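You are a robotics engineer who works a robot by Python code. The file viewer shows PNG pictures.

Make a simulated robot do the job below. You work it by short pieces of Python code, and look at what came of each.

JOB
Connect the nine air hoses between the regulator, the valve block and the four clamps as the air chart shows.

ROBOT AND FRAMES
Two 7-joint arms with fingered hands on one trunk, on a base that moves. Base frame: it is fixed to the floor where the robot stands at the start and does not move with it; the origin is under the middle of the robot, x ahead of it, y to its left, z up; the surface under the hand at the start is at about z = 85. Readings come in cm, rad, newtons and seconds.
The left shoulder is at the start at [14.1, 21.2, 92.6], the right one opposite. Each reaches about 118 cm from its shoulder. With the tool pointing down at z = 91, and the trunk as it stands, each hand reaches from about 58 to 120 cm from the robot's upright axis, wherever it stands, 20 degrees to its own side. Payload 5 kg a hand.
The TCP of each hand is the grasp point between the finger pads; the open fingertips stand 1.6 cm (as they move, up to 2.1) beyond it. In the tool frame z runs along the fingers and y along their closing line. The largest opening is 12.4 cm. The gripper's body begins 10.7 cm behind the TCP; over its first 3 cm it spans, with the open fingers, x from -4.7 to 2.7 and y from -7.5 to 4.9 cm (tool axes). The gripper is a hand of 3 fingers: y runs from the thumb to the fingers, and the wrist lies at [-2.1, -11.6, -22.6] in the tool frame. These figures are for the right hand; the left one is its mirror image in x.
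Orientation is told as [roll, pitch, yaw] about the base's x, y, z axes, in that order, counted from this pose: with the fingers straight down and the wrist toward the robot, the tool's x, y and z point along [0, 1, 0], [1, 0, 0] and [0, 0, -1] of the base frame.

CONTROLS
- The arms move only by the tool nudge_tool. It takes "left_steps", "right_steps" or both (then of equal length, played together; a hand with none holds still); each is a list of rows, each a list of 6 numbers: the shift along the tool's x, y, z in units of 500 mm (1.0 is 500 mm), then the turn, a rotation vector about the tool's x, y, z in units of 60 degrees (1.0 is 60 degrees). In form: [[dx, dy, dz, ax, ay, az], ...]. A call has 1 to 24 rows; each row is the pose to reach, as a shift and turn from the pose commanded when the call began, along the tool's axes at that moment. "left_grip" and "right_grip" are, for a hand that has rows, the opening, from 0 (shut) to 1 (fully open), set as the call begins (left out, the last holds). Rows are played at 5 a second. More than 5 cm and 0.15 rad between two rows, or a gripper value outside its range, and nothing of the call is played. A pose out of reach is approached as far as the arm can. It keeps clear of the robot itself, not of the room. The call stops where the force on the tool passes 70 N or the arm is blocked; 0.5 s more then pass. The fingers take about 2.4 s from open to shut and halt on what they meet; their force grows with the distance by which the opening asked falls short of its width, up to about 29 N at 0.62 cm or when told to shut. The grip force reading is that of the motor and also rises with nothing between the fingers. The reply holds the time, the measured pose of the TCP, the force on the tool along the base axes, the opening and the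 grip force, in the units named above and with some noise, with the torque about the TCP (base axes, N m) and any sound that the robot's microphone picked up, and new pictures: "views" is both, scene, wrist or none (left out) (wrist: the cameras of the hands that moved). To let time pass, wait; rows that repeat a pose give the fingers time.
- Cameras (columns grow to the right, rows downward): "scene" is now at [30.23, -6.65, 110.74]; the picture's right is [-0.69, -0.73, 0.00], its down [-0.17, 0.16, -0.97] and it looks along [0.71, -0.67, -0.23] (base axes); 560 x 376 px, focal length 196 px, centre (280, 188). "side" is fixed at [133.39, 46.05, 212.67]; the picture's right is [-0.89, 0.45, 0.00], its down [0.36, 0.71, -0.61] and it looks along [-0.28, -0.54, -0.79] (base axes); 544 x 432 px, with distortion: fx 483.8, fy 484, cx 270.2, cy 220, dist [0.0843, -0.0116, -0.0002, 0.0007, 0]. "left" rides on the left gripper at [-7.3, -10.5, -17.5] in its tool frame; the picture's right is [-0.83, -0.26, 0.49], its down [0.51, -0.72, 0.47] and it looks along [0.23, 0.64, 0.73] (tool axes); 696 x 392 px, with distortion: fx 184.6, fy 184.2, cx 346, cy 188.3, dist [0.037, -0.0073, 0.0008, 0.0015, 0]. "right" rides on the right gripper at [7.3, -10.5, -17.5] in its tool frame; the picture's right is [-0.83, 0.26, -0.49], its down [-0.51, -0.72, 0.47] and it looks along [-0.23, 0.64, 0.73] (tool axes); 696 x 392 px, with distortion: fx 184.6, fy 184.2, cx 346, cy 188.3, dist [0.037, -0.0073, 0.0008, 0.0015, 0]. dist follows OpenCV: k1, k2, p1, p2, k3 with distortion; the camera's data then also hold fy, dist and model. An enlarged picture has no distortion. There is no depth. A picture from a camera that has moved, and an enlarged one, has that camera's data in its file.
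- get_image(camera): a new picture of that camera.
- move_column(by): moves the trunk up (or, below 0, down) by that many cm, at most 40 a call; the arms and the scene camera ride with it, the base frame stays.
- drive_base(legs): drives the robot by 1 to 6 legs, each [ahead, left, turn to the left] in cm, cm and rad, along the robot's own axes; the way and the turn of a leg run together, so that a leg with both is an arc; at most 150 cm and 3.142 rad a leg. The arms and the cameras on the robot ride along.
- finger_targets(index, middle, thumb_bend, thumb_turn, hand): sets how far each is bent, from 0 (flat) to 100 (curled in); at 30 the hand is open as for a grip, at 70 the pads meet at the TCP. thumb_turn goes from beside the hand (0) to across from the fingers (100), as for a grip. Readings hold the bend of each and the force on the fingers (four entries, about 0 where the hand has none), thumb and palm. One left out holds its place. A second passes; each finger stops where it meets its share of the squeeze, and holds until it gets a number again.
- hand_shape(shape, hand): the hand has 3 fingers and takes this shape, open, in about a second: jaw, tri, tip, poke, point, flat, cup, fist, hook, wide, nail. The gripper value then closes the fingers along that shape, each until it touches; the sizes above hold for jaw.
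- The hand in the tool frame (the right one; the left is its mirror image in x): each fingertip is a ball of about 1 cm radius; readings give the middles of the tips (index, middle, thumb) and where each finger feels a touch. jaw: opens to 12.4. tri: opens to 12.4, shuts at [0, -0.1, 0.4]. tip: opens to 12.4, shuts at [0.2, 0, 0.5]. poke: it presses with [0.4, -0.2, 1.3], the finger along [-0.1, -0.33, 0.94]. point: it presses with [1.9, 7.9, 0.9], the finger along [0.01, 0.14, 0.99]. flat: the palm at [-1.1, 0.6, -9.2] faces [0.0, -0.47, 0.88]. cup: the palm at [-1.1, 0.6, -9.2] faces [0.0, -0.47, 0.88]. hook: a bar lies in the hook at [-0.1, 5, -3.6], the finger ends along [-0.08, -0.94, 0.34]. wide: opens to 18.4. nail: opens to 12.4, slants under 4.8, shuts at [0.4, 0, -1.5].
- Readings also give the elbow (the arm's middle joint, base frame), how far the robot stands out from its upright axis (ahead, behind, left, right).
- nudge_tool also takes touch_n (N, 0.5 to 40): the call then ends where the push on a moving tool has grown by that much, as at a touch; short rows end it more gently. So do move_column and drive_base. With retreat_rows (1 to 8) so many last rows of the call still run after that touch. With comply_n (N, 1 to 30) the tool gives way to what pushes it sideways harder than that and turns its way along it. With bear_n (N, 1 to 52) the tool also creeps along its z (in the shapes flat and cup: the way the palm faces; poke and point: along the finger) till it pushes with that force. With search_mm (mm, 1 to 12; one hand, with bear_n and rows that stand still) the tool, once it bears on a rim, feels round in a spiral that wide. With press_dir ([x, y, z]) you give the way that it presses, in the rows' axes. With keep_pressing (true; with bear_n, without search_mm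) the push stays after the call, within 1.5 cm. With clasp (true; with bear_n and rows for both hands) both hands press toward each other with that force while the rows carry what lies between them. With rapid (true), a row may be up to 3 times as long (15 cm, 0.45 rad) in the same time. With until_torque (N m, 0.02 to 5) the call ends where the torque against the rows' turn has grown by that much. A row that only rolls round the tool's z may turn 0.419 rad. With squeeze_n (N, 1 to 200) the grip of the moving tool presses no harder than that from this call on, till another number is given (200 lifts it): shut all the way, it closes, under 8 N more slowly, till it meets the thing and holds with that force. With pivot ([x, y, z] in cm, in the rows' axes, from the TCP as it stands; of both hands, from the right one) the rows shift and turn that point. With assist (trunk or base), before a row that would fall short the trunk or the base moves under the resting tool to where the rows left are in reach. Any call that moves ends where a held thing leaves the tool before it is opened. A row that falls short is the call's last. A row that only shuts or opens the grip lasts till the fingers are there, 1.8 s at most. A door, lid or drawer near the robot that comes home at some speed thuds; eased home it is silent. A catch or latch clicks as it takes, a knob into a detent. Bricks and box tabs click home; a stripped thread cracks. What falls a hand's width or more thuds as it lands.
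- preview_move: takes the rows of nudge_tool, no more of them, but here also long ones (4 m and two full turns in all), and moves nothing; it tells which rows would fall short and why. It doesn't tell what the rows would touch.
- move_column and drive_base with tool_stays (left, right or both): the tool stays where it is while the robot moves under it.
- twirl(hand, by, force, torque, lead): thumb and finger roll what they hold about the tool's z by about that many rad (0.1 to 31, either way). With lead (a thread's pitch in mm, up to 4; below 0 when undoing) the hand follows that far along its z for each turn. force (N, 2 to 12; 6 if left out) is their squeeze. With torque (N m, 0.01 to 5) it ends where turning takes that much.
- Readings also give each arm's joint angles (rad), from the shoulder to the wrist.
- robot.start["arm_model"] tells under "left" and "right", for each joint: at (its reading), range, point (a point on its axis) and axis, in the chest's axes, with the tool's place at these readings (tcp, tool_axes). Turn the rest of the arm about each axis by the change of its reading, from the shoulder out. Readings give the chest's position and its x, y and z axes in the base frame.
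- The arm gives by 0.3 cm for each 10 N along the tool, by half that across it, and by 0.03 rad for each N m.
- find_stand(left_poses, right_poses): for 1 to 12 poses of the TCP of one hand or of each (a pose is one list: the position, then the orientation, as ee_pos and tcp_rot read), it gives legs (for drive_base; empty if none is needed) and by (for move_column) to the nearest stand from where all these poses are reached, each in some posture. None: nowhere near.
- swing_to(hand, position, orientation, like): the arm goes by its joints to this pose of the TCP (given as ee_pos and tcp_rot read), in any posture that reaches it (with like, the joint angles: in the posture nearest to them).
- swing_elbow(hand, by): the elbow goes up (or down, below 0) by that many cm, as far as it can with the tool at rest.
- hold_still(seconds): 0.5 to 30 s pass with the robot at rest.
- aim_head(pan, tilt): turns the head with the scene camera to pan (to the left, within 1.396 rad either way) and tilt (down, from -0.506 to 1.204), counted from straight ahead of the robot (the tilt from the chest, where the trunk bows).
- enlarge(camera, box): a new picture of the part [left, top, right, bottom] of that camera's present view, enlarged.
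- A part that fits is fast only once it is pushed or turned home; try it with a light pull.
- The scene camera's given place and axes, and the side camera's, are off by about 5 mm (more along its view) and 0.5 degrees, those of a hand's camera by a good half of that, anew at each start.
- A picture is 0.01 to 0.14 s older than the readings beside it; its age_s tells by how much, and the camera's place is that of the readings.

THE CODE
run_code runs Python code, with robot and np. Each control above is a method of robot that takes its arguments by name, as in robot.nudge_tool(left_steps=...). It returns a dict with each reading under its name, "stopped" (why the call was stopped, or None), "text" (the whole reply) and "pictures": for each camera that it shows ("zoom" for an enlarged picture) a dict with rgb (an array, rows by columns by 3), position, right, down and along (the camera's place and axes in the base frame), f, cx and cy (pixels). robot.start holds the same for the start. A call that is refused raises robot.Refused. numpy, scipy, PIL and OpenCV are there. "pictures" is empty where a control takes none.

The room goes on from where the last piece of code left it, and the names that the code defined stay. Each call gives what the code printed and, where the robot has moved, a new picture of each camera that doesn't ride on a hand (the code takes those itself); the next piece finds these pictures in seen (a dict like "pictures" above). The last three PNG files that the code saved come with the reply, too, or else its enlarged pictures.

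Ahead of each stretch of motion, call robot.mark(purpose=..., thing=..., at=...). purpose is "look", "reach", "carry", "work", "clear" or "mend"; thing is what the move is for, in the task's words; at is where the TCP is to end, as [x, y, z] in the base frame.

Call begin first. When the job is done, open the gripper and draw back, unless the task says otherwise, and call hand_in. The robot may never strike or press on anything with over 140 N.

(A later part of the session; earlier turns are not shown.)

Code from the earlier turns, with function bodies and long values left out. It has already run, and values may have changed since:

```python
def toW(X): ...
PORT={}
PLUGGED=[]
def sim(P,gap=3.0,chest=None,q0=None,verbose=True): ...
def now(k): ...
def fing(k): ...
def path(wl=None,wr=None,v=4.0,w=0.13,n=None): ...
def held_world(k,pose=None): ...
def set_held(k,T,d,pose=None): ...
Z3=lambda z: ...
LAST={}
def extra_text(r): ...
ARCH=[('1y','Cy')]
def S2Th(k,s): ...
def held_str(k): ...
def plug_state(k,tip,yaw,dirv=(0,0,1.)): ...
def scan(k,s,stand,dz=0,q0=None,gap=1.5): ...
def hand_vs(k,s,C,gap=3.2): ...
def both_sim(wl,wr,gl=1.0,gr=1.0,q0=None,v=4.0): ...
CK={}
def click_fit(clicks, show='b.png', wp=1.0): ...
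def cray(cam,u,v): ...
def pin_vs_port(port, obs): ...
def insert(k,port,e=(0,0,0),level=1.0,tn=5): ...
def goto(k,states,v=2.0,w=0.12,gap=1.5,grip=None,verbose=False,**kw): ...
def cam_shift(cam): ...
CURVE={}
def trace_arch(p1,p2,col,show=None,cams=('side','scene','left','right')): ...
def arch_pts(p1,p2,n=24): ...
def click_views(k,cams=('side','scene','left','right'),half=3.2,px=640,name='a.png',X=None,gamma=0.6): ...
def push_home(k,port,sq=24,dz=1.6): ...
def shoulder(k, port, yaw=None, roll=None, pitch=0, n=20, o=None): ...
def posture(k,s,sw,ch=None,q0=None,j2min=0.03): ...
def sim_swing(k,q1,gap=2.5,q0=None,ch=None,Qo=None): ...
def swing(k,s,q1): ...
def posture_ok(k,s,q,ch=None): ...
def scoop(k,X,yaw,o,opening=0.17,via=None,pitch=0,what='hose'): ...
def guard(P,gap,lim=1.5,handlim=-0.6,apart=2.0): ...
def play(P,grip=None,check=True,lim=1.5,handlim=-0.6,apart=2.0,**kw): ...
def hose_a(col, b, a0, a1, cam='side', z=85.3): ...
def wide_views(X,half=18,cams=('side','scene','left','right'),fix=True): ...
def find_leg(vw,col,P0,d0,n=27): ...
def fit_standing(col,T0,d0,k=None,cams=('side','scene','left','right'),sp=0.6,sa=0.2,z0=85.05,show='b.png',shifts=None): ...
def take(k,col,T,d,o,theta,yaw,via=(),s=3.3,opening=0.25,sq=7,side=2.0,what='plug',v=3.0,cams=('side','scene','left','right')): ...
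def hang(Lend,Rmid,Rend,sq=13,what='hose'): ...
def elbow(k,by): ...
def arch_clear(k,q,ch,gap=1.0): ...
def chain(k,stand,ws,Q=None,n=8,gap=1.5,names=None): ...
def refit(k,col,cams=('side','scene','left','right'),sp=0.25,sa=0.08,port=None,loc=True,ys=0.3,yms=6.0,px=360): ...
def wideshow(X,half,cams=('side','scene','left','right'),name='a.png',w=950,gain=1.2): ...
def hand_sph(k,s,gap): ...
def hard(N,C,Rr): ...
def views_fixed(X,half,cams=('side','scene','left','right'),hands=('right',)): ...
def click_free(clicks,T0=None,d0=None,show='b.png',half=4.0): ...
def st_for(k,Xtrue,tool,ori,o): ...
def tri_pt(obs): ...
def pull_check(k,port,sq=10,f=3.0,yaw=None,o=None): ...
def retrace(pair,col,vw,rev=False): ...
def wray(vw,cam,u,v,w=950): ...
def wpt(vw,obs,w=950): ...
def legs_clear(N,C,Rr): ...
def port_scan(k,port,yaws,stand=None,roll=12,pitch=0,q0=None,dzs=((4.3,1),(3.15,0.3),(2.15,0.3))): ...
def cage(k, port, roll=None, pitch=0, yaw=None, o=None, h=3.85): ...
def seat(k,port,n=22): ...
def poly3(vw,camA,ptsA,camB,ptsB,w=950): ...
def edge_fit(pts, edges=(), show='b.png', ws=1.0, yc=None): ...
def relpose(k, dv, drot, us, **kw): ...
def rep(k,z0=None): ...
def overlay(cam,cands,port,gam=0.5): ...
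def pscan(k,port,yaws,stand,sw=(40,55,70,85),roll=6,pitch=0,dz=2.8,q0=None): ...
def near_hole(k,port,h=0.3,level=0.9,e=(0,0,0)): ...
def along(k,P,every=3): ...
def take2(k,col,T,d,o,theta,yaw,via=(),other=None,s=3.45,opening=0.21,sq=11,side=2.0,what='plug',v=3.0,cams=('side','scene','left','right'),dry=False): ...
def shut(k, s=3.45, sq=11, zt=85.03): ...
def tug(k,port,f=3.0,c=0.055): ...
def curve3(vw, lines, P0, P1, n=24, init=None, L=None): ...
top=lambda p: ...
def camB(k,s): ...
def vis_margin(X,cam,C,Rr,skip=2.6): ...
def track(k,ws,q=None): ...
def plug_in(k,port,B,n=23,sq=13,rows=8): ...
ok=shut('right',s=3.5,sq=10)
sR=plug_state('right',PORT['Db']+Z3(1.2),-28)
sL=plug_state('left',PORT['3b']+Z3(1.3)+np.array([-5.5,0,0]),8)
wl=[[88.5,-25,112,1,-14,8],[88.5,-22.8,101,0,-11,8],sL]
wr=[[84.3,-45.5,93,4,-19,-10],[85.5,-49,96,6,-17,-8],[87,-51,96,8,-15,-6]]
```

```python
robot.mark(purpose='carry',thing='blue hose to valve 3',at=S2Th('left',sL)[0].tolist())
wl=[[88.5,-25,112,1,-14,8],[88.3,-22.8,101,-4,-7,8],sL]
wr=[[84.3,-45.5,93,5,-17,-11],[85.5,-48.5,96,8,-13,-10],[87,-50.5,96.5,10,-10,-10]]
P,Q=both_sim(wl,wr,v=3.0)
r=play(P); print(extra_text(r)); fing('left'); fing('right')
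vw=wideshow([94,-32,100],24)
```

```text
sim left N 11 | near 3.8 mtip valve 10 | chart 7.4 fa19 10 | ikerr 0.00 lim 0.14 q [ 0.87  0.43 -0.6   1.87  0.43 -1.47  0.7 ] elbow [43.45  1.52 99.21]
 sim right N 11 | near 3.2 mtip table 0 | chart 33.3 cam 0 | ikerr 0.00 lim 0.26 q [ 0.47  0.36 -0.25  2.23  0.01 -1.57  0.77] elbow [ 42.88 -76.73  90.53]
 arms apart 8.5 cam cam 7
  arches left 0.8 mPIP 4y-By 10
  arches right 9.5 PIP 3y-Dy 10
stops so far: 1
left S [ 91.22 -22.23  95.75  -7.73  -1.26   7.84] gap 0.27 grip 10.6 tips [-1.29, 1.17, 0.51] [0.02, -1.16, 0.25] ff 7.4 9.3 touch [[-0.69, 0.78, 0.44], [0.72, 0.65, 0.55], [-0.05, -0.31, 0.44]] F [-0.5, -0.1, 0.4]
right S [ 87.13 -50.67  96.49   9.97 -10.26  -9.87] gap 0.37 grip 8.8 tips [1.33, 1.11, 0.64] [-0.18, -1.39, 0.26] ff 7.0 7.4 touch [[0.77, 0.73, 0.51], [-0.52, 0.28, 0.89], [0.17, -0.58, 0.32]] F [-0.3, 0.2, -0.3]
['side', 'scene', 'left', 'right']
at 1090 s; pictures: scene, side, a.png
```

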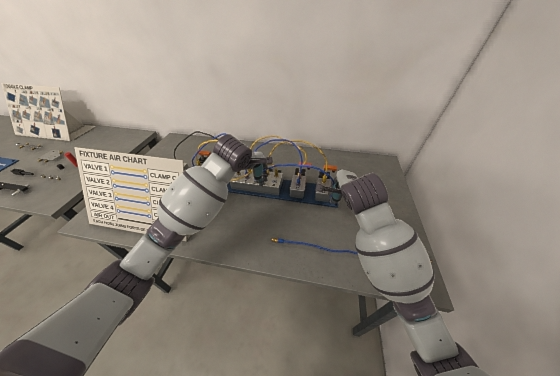

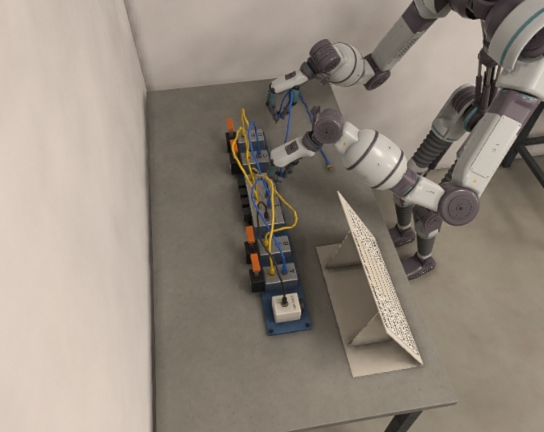

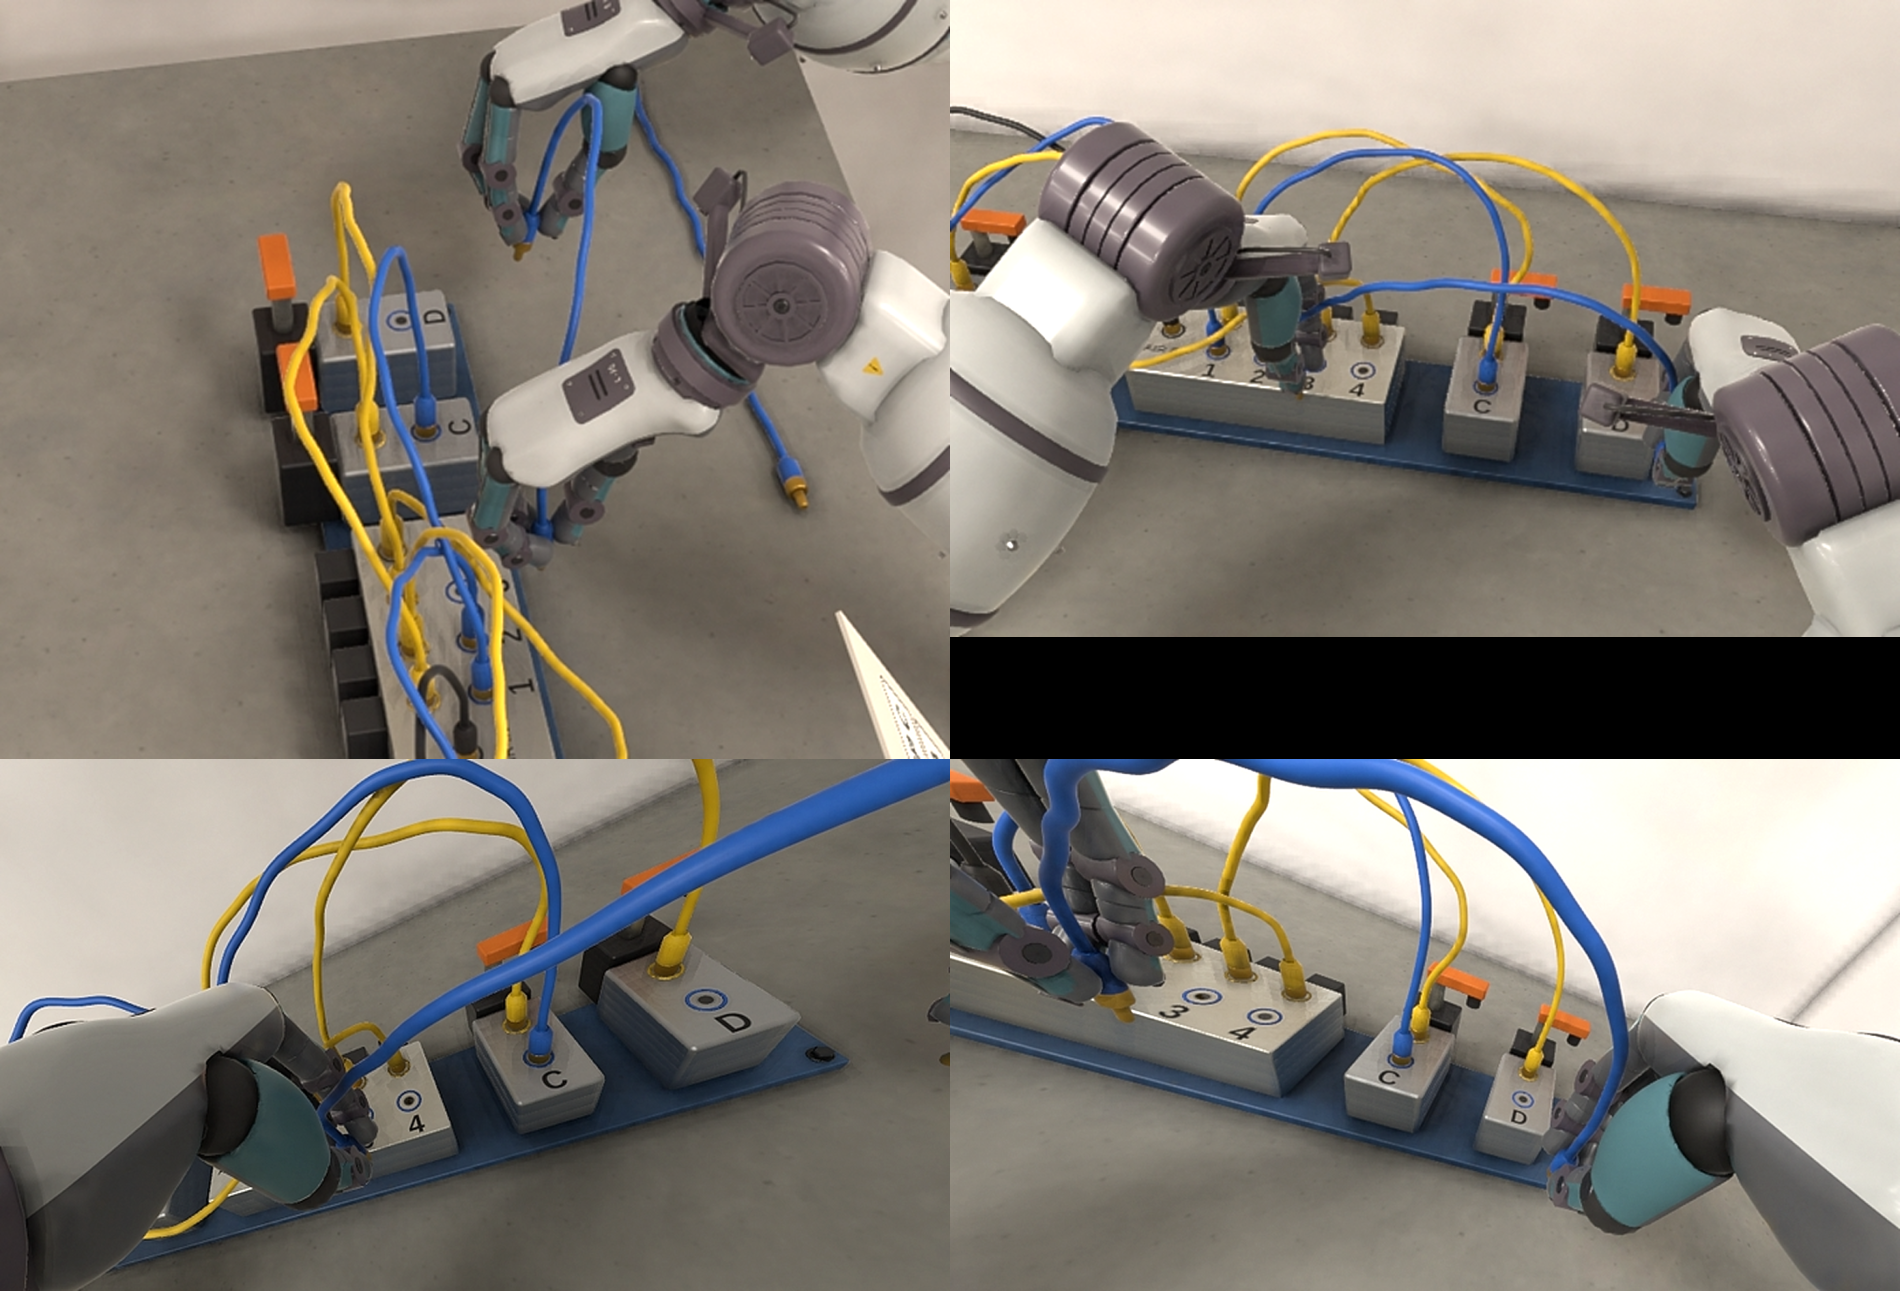

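```python
click_views('left',cams=('side','scene','right'))
```

```text
left ports ['Db', '4b'] shift [-0.09 -0.13 -0.03] | vs cmd [ 0.02 -0.1  -0.13]
right ports ['Db', '4b', '3b'] shift [-0.03  0.01  0.02] | vs cmd [ 0.05 -0.11 -0.14]
scene ports ['4b'] shift [-0.01  0.07  0.01]
['side', 'scene', 'right']
at 1090 s; pictures: a.png
```

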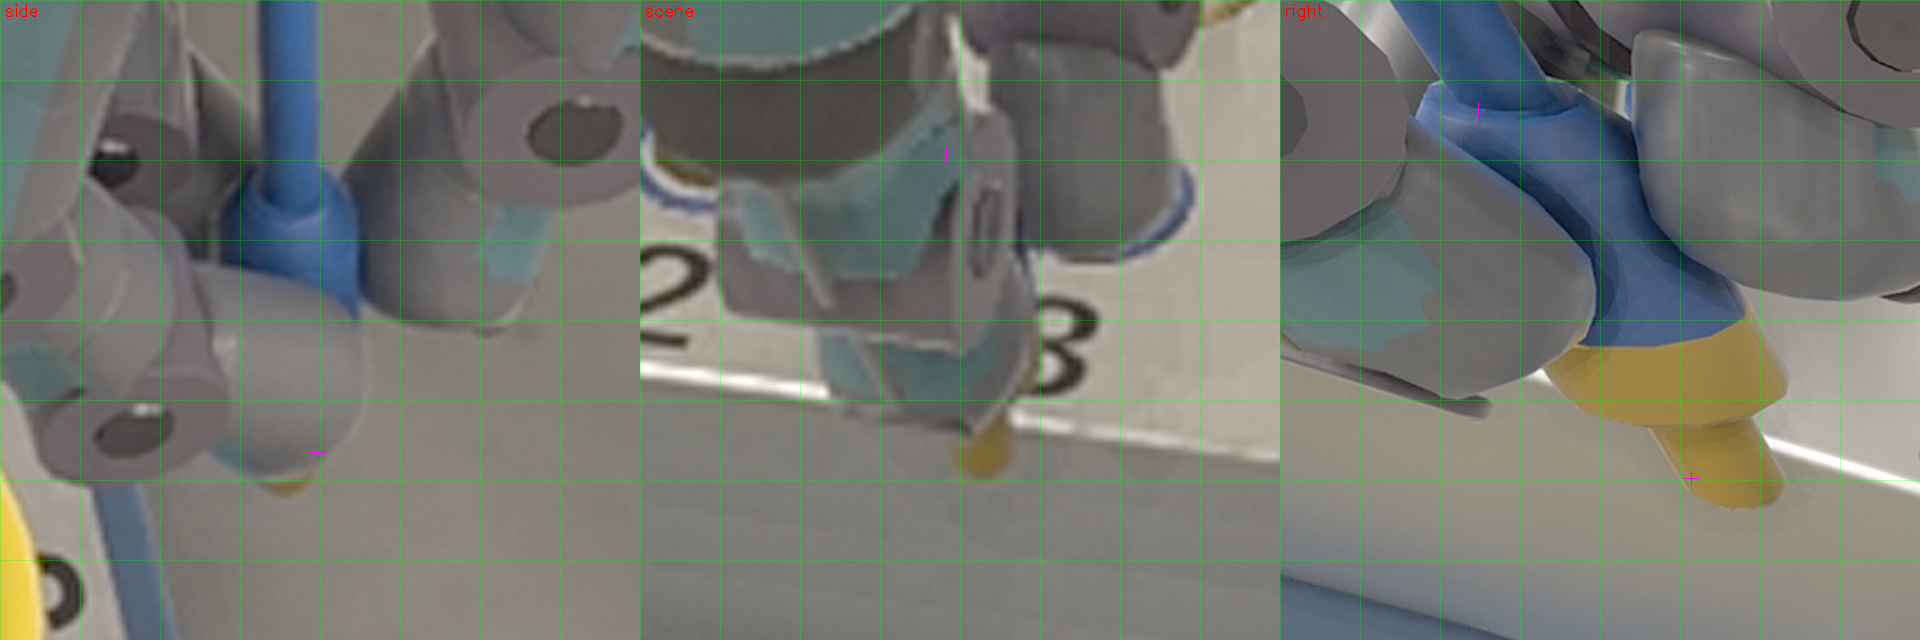

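```python
T,d=edge_fit([('side',0.33,285,465),('scene',0.33,342,448),('right',0.33,457,472),('side',4.5,290,196),('right',4.5,217,92)],ws=0.3)
s=plug_state('left',PORT['3b']+Z3(1.2),8); print(np.round(s,2), now('left'))
```

```text
left tip [ 91.46 -22.32  92.15] dir [0.02 0.05 1.  ] elev 86.9 az 72.4 | in hand: theta 85.2 yawmis 2.6 pinch at 3.57 offset [0.12 0.38 0.01] | sd [0.05 0.05 0.05] chi 3.2
[ 96.28 -22.37  95.9   -4.77  -2.6    8.  ] [ 91.22 -22.23  95.75  -7.73  -1.26   7.84]
at 1090 s; pictures: b.png
```

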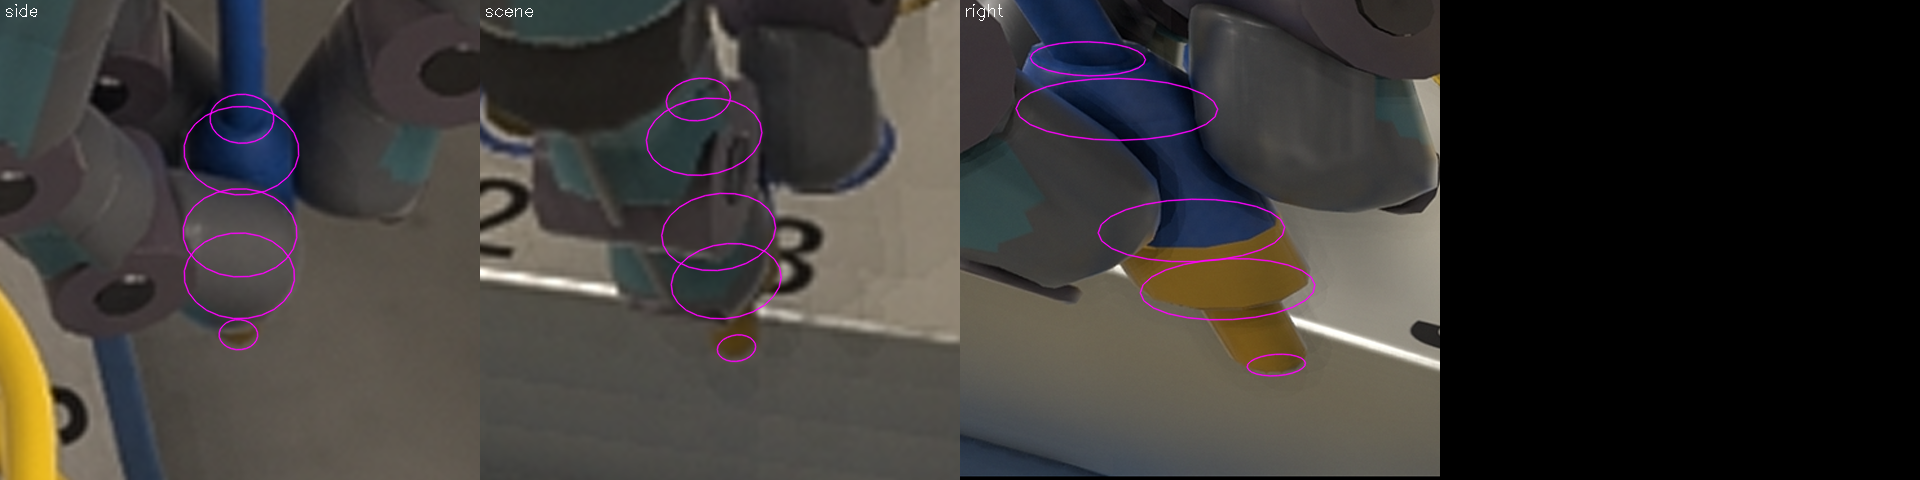

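```python
s=plug_state('left',PORT['3b']+Z3(1.1),8)
robot.mark(purpose='carry',thing='blue plug to valve 3',at=S2Th('left',s)[0].tolist())
P,Q=both_sim([s],[[89.5,-50,96.3,11,-9,-8]],v=1.5)
r=play(P,touch_n=8); print(extra_text(r)); fing('left'); fing('right')
click_views('left',cams=('side','scene','right'),X=PORT['3b']+Z3(2.4))
```

```text
sim left N 5 | near 1.9 mtip plug2b 3 | chart 6.2 fa19 4 | ikerr 0.00 lim 0.54 q [ 0.96  0.38 -0.65  1.73  0.37 -1.44  0.66] elbow [ 47.2   -0.51 100.7 ]
 sim right N 5 | near 5.0 mtip blkD 4 | chart 42.5 cam 0 | ikerr 0.00 lim 0.29 q [ 0.51  0.36 -0.24  2.16  0.08 -1.54  0.73] elbow [ 44.56 -76.22  91.  ]
 arms apart 12.5 cam cam 0
  arches left -0.9 imid 4y-By 3
  arches right 6.9 PIP 3y-Dy 4
stops so far: 1
left S [ 96.22 -22.5   95.7   -4.24  -2.29   8.12] gap 0.16 grip 7.7 tips [-1.35, 1.07, 0.66] [0.02, -1.16, 0.25] ff 7.6 9.3 touch [[-0.69, 0.66, 0.46], [0.7, 0.63, 0.66], [0.01, -0.31, 0.35]] F [-1.1, -0.1, -0.2]
right S [ 89.49 -50.13  96.19  10.94  -9.22  -8.15] gap 0.29 grip 9.3 tips [1.33, 1.11, 0.64] [-0.18, -1.39, 0.26] ff 7.1 7.5 touch [[0.85, 0.65, 0.48], [-0.57, 0.37, 0.79], [0.22, -0.64, 0.35]] F [0.6, -0.7, 0.3]
left ports ['Db', 'Bb', '4b'] shift [-0.03 -0.24 -0.1 ] | vs cmd [-0.17 -0.24 -0.19]
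right ports ['Db', '4b', '3b'] shift [ 0.06 -0.01  0.08] | vs cmd [-0.03 -0.   -0.04]
scene ports ['Db', '4b', '3b'] shift [-0.02  0.07  0.02]
['side', 'scene', 'right']
at 1094 s; pictures: scene, side, a.png
```

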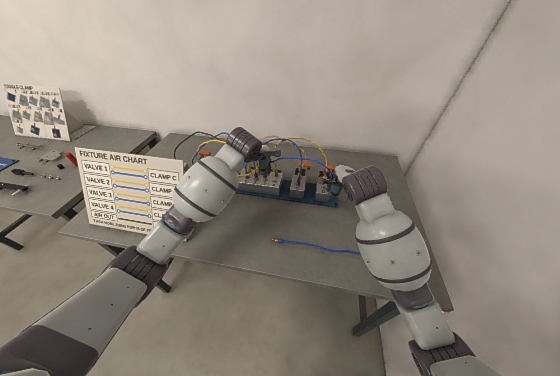

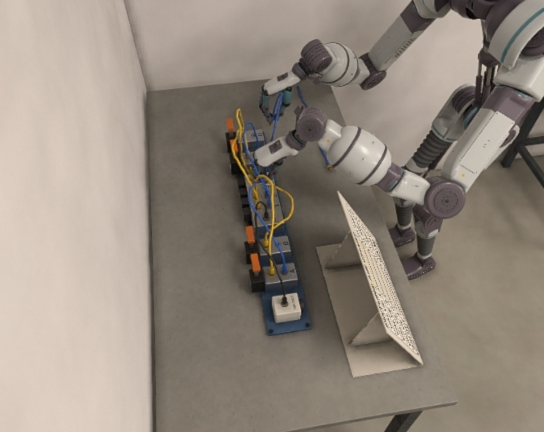

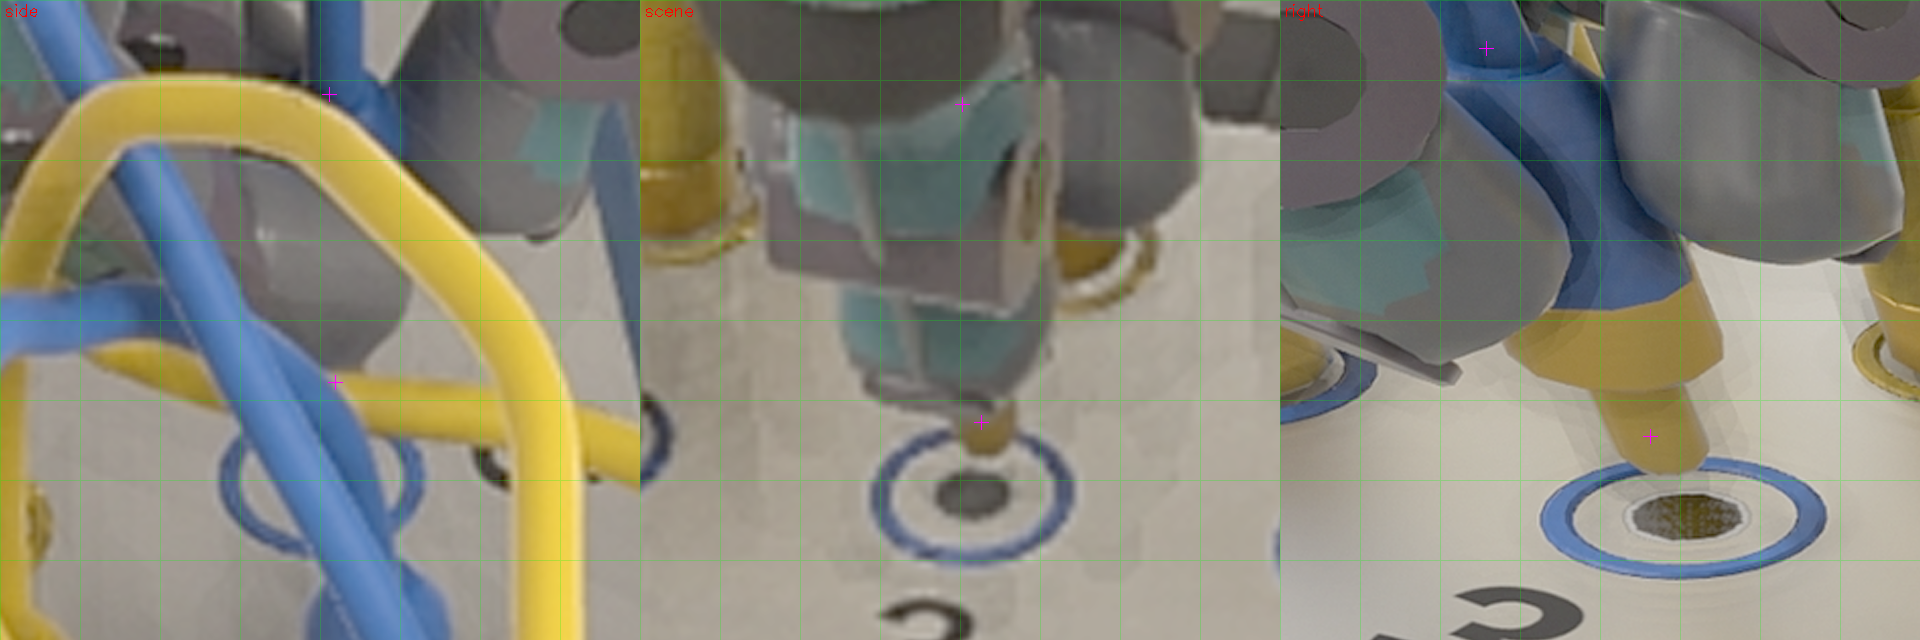

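```python
B=pin_vs_port('3b',[('scene',(347,428),(332,495)),('right',(387,436),(404,517))])
d=held_world('left',CK['pose'])[1]; print(d)
LAST['left']=(B-0.33*d,d,CK['pose']); set_held('left',*LAST['left']); print(held_str('left'))
near_hole('left','3b',h=0.22,level=0.8)
click_views('left',cams=('side','scene','right'),X=PORT['3b']+Z3(1),half=2)
```

```text
scene port off [-1.  0.]
   right port off [-3.  0.]
ball - port [-0.07 -0.24  1.1 ] miss [0.05, 0.05]
[ 0.   -0.01  1.  ]
in hand: theta 85.2 yawmis 2.6 pinch at 3.70 offset [0.07 0.49 0.02]
left S [ 96.3  -22.26  95.05  -4.64  -2.58   7.95] gap 0.0 grip 7.7 tips [-1.31, 1.07, 0.61] [0.03, -1.1, 0.38] ff 8.0 9.0 touch [[-0.64, 0.72, 0.46], [0.69, 0.59, 0.71], [0.01, -0.34, 0.4]] F [-1.7, -0.3, 1.0]
left ports ['Db', '4b'] shift [-0.05 -0.01 -0.19] | vs cmd [-0.12 -0.22 -0.22]
right ports ['Db', '4b'] shift [ 0.06 -0.01  0.08] | vs cmd [-0.03  0.01 -0.04]
scene ports ['Db', '4b'] shift [-0.01  0.07  0.02]
['side', 'scene', 'right']
at 1095 s; pictures: scene, side, a.png
```

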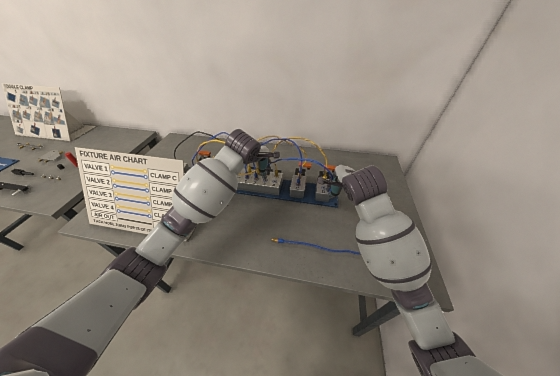

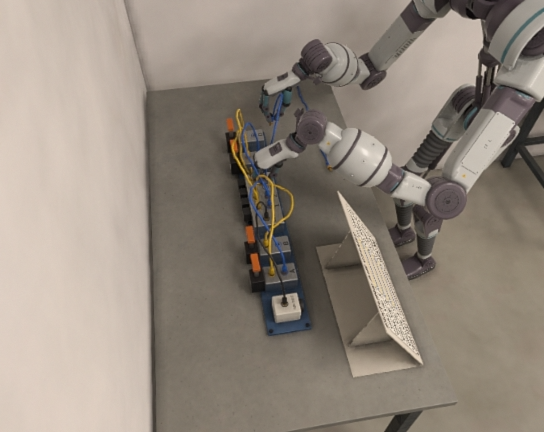

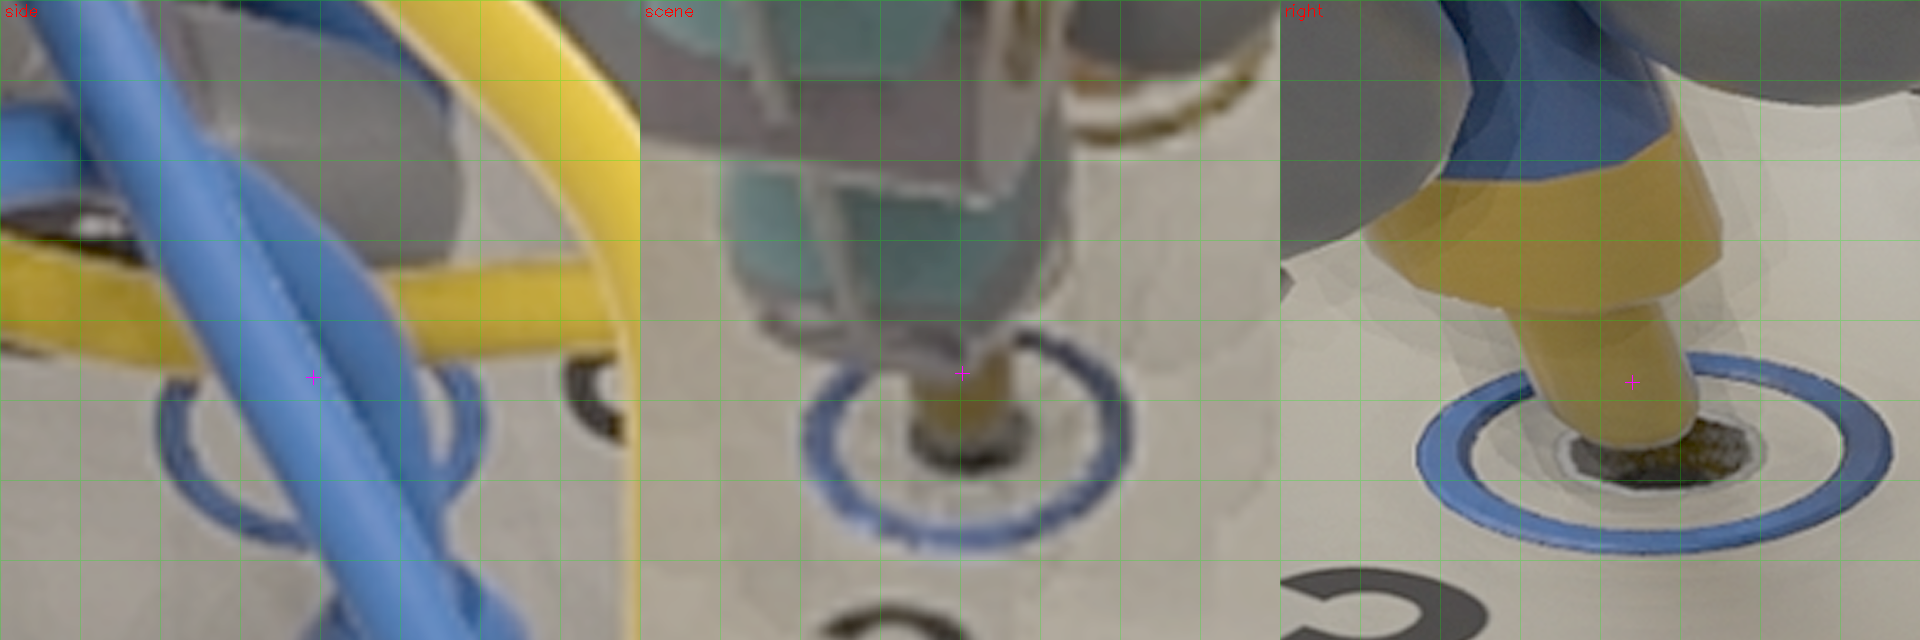

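```python
B=pin_vs_port('3b',[('scene',(322,392),(329,439)),('right',(343,392),(378,453))])
ok=plug_in('left','3b',B,sq=15,n=24,rows=7); print(ok)
click_views('left',cams=('side','scene','right'),X=PORT['3b']+Z3(1.5),half=3)
```

```text
scene port off [0. 2.]
   right port off [0. 2.]
ball - port [-0.05  0.01  0.48] miss [0.02, 0.02]
  > stops so far: 1 | stopped in row 6 (left hand): the force on the tool changed by as much as was asked; the commanded pose now lies on the row's line, as far along as the tool got
left S [ 96.45 -22.19  94.37  -4.47  -2.92   8.12] gap 0.0 grip 11.5 tips [-1.32, 1.07, 0.7] [0.03, -1.1, 0.38] ff 12.6 11.5 touch [[-0.76, 0.64, 0.58], [0.71, 0.55, 1.11], [0.01, -0.34, 0.4]] F [0.1, 1.5, 0.3]
   sank 0.69 F [-0.34  1.46  0.3 ] M [ 0.11 -0.09  0.02] [12.6, 14.8, 0.1, 0.0, 11.5, 0.1] [[-1.32, 1.07, 0.7], [1.16, 1.01, 0.47], [0.03, -1.1, 0.38]]
depth 0.54
  > heard: snap | stops so far: 1
left S [ 96.33 -22.33  93.38  -4.7   -3.61   8.01] gap 0.0 grip 14.7 tips [-1.51, 1.04, 0.57] [0.08, -1.0, 0.34] ff 12.3 17.5 touch [[-0.92, 0.68, 0.51], [0.59, 0.61, 0.97], [-0.15, -0.17, 0.41]] F [-1.08, 1.8, 12.88]
   sank 1.67 F [-1.56  1.4  12.88] M [ 0.08 -0.2   0.04] [12.3, 16.7, 0.1, 0.0, 17.5, 0.0] [[-1.51, 1.04, 0.57], [1.31, 0.92, 0.52], [0.08, -1.0, 0.34]]
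True
left ports ['Db', '4b'] shift [ 0.03 -0.03 -0.02] | vs cmd [-0.08  0.04 -0.13]
right ports ['Db', '4b'] shift [ 0.18 -0.07  0.09] | vs cmd [-0.16 -0.03  0.03]
scene ports ['Db', '4b'] shift [-0.02  0.08  0.02]
['side', 'scene', 'right']
at 1098 s; pictures: scene, side, a.png
```

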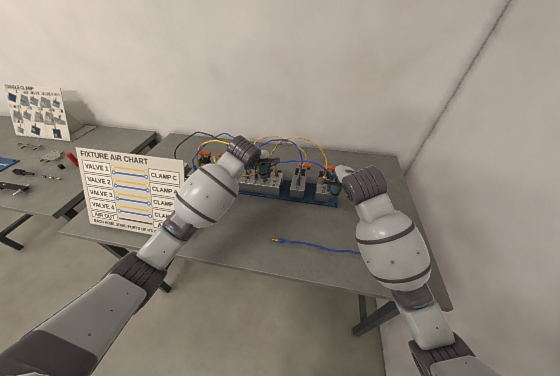

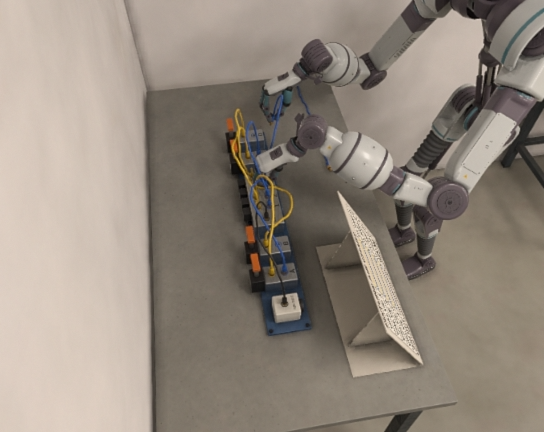

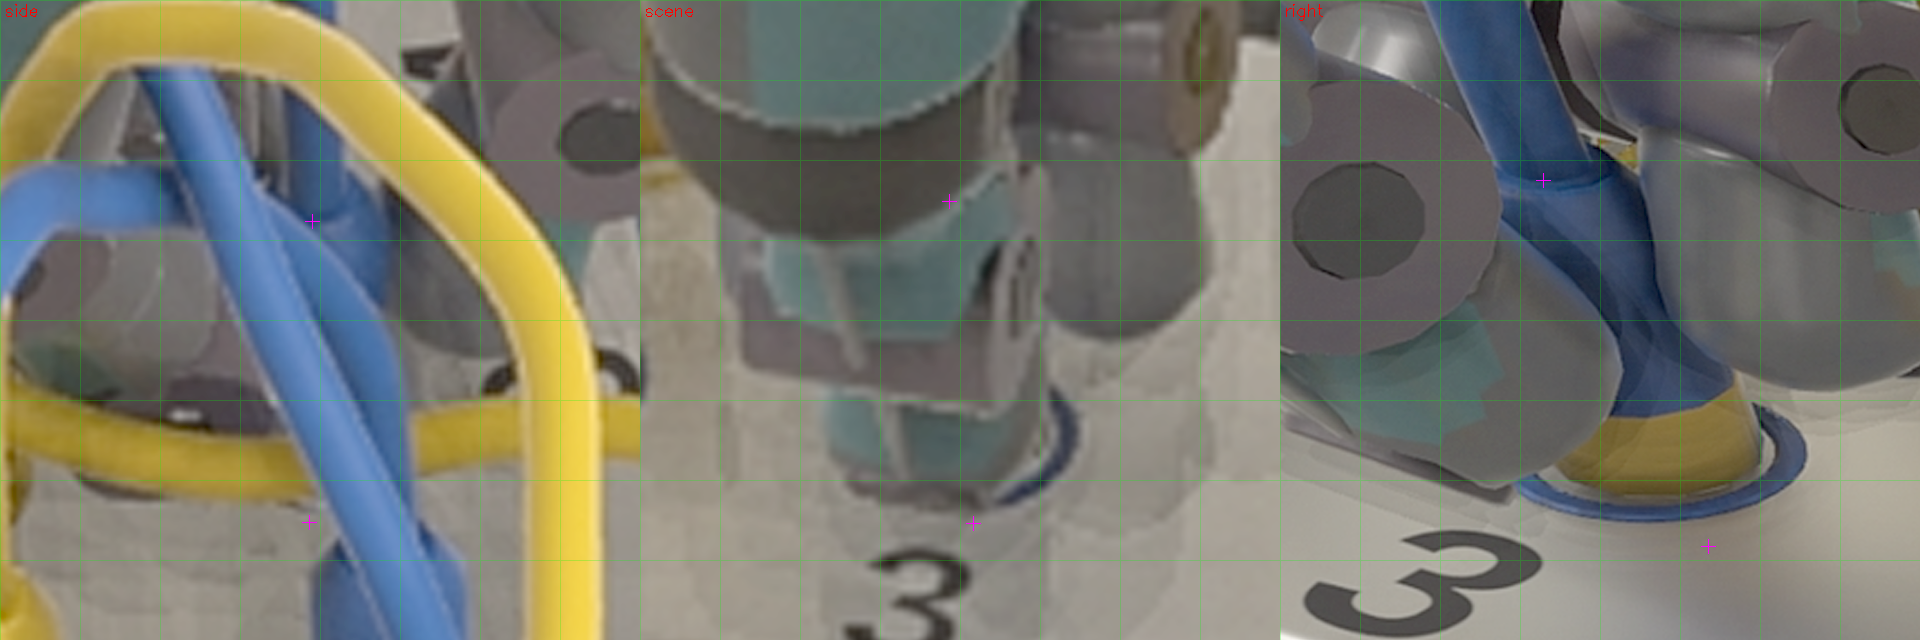

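```python
ok=tug('left','3b',c=0.065); print(ok)
if ok: PLUGGED.append('3b')
vw=wideshow([97,-22,99],14)
```

```text
> stops so far: 1
left S [ 96.29 -22.2   93.41  -4.64  -2.86   7.95] gap 0.0 grip 15.1 tips [-1.47, 1.12, 0.69] [0.03, -0.94, 0.48] ff 11.4 13.0 touch [[-0.84, 0.82, 0.63], [0.65, 0.69, 0.61], [-0.03, -0.21, 0.36]] F [-0.91, 0.21, -2.57]
   sank -0.03 F [-0.93 -0.07 -2.57] M [ 0.04 -0.09 -0.05] [11.4, 9.0, 0.1, 0.0, 13.0, 0.0] [[-1.47, 1.12, 0.69], [1.3, 0.72, 0.39], [0.03, -0.94, 0.48]]
pull 2.6 N, hand rose 0.03
True
['side', 'scene', 'left', 'right']
at 1100 s; pictures: scene, side, a.png
```

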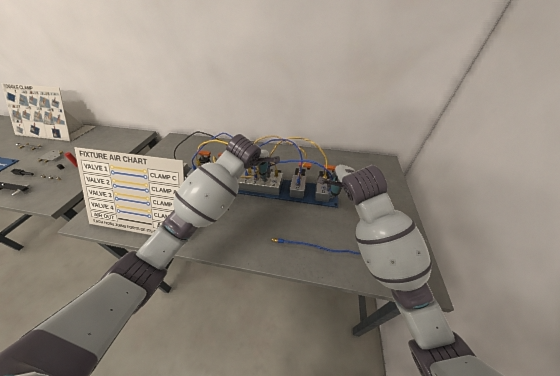

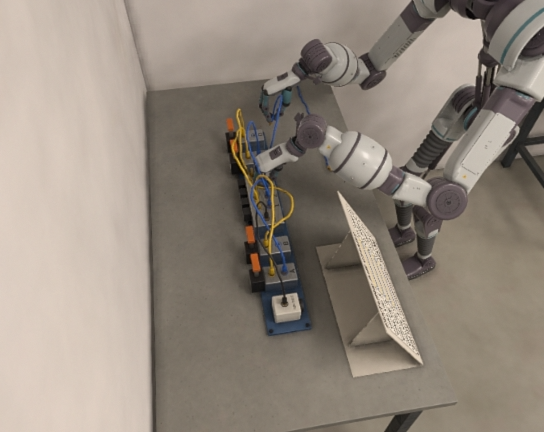

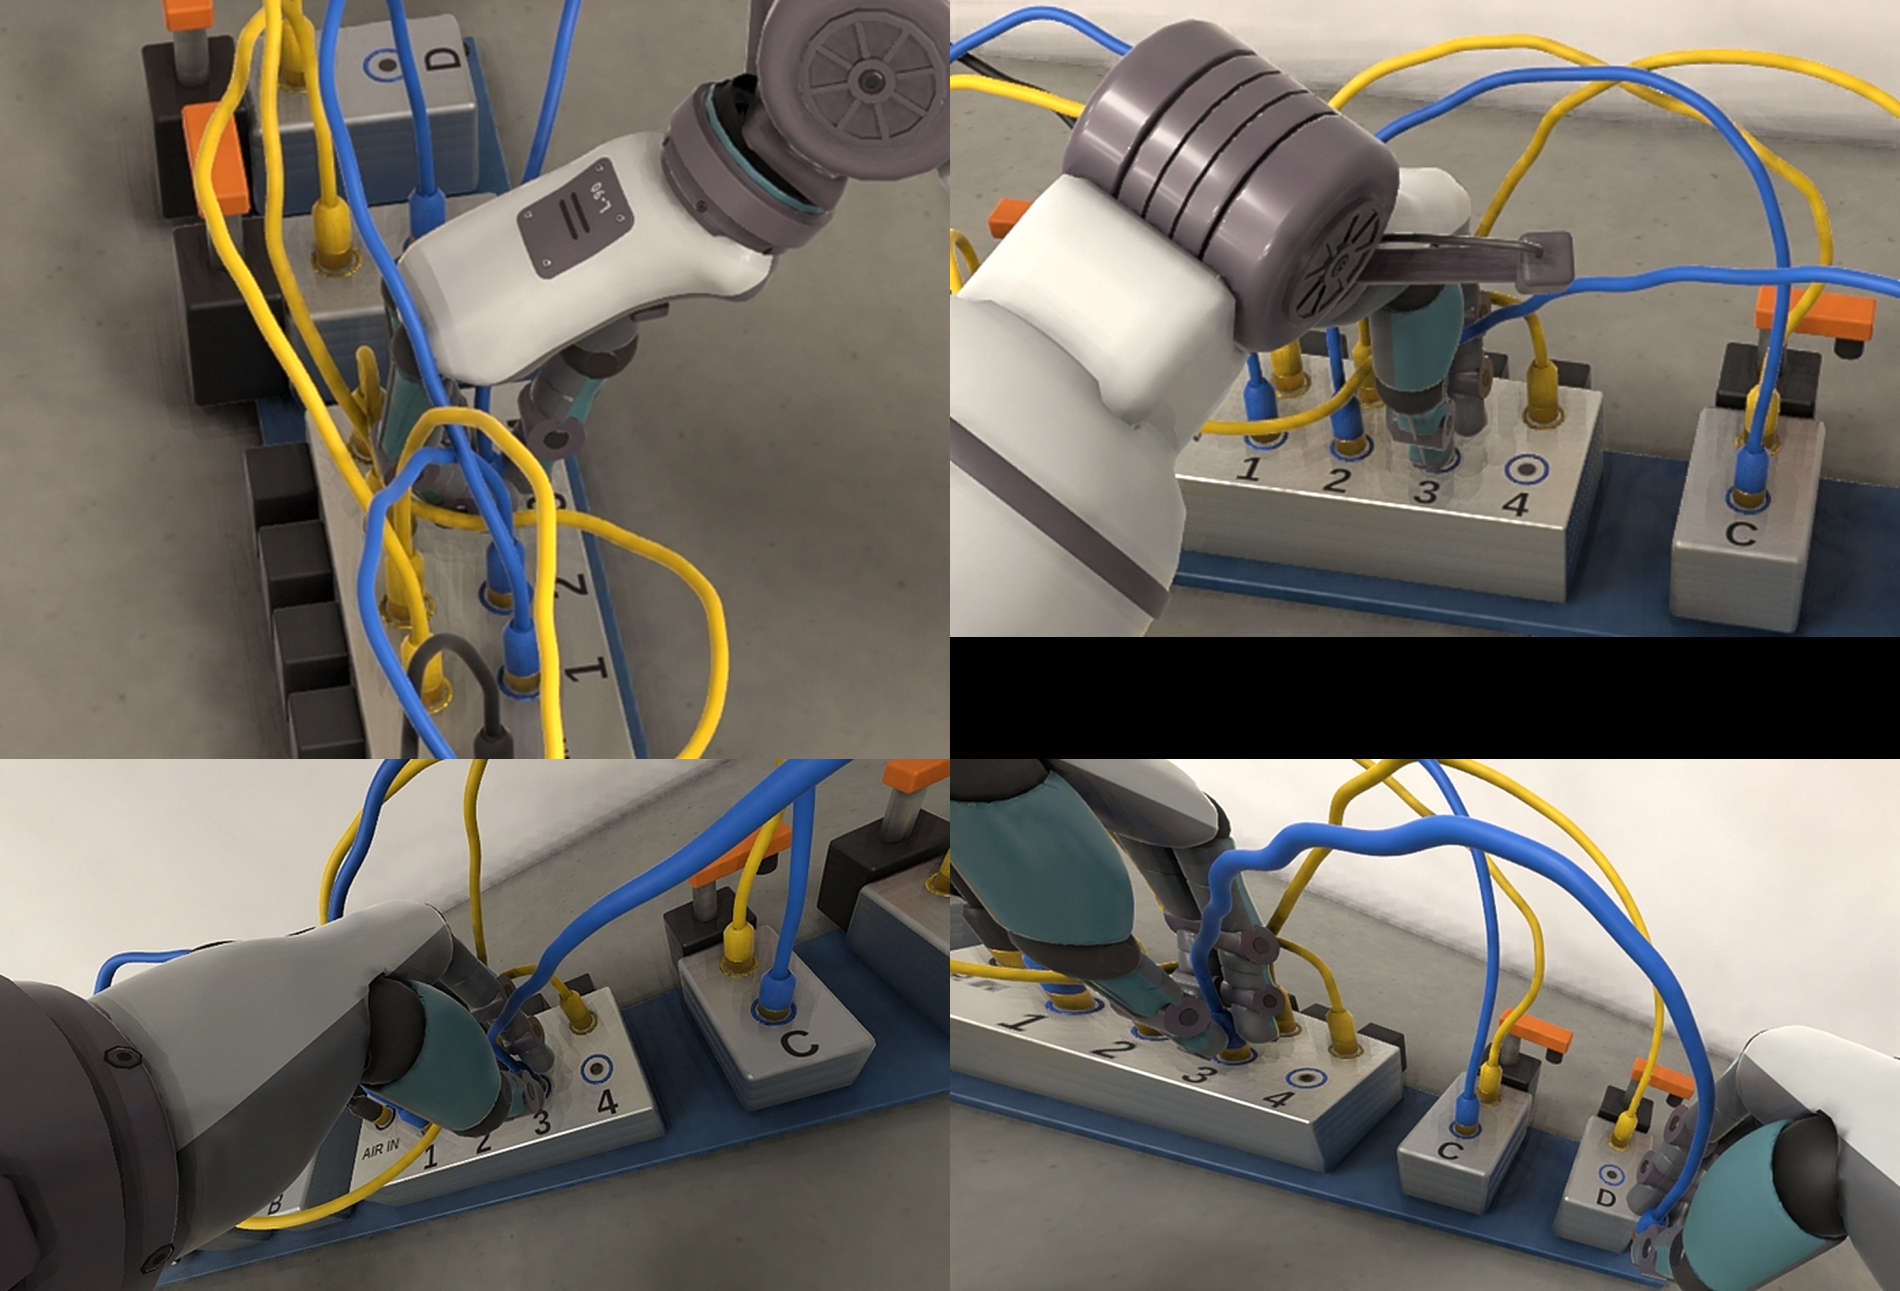

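```python
click_views('right')
```

```text
right ports ['Db', '4b'] shift [ 0.02 -0.12 -0.06] | vs cmd [ 0.03 -0.01  0.06]
left ports ['Db', '4b'] shift [-0.07 -0.15 -0.05] | vs cmd [-0.09 -0.13 -0.01]
scene ports ['Db', '4b'] shift [-0.02  0.07  0.02]
['side', 'scene', 'right']
at 1100 s; pictures: a.png
```

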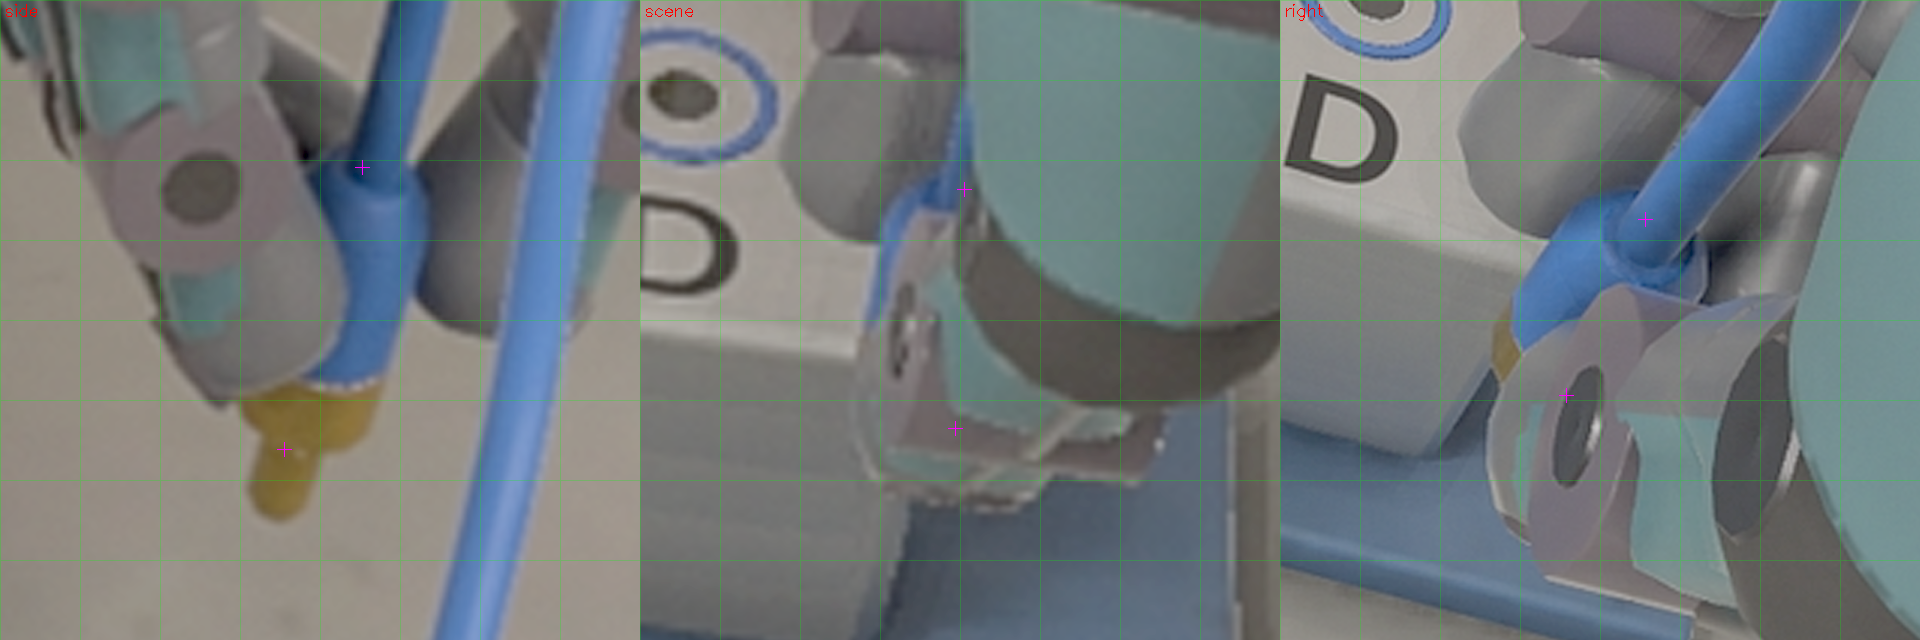

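```python
T,d=edge_fit([('side',0.33,279,490),('side',4.5,378,180),('right',4.5,372,245)],[('right',0.75,212,348,None),('scene',0.75,232,290,None)],ws=0.3)
for yaw in (-8,-18,-28):
    s=plug_state('right',PORT['Db']+Z3(1.3),yaw); print(np.round(s,1))
    for key in CURVE: 
        h=hand_vs('right',s,CURVE[key],gap=1.0)
        if h[0]<1.5: print('   ',key,h)
    P,Q=both_sim(None,[s]) if False else (None,None)
    Pp=path(wr=[s]); sim(Pp,gap=1.0)
```

```text
right tip [ 90.18 -50.31  92.68] dir [-0.2   0.07  0.98] elev 77.6 az 160.5 | in hand: theta 76.6 yawmis -3.0 pinch at 3.74 offset [-0.05 -0.11 -0.01] | sd [0.06 0.05 0.06] chi 10.1
[ 96.6 -47.9  96.2  13.4   3.   -8. ]
    ('3y', 'Dy') (-0.7, 'PIP')
 sim right N 3 | near 1.9 mtip plugDy 2 | chart 42.0 cam 1 | ikerr 0.00 lim 0.37 q [ 0.72  0.3  -0.22  1.89  0.24 -1.63  0.7 ] elbow [ 52.97 -71.96  94.06]
 arms apart 10.0 cam cam 1
[ 96.6 -47.9  96.2  13.4   3.  -18. ]
    ('3y', 'Dy') (-0.2, 'imid')
 sim right N 4 | near 1.8 tip plugDy 3 | chart 40.7 cam 2 | ikerr 0.00 lim 0.32 q [ 0.71  0.25 -0.22  1.9   0.09 -1.69  0.82] elbow [ 52.53 -69.58  93.34]
 arms apart 8.6 cam cam 2
[ 96.6 -47.9  96.2  13.4   3.  -28. ]
    ('3y', 'Dy') (0.3, 'DIP')
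 sim right N 5 | near 1.7 tip plugDy 4 | chart 39.5 cam 3 | ikerr 0.00 lim 0.26 q [ 0.71  0.19 -0.22  1.9  -0.05 -1.75  0.94] elbow [ 52.29 -67.12  92.89]
 arms apart 7.5 cam cam 3
at 1100 s; pictures: b.png
```

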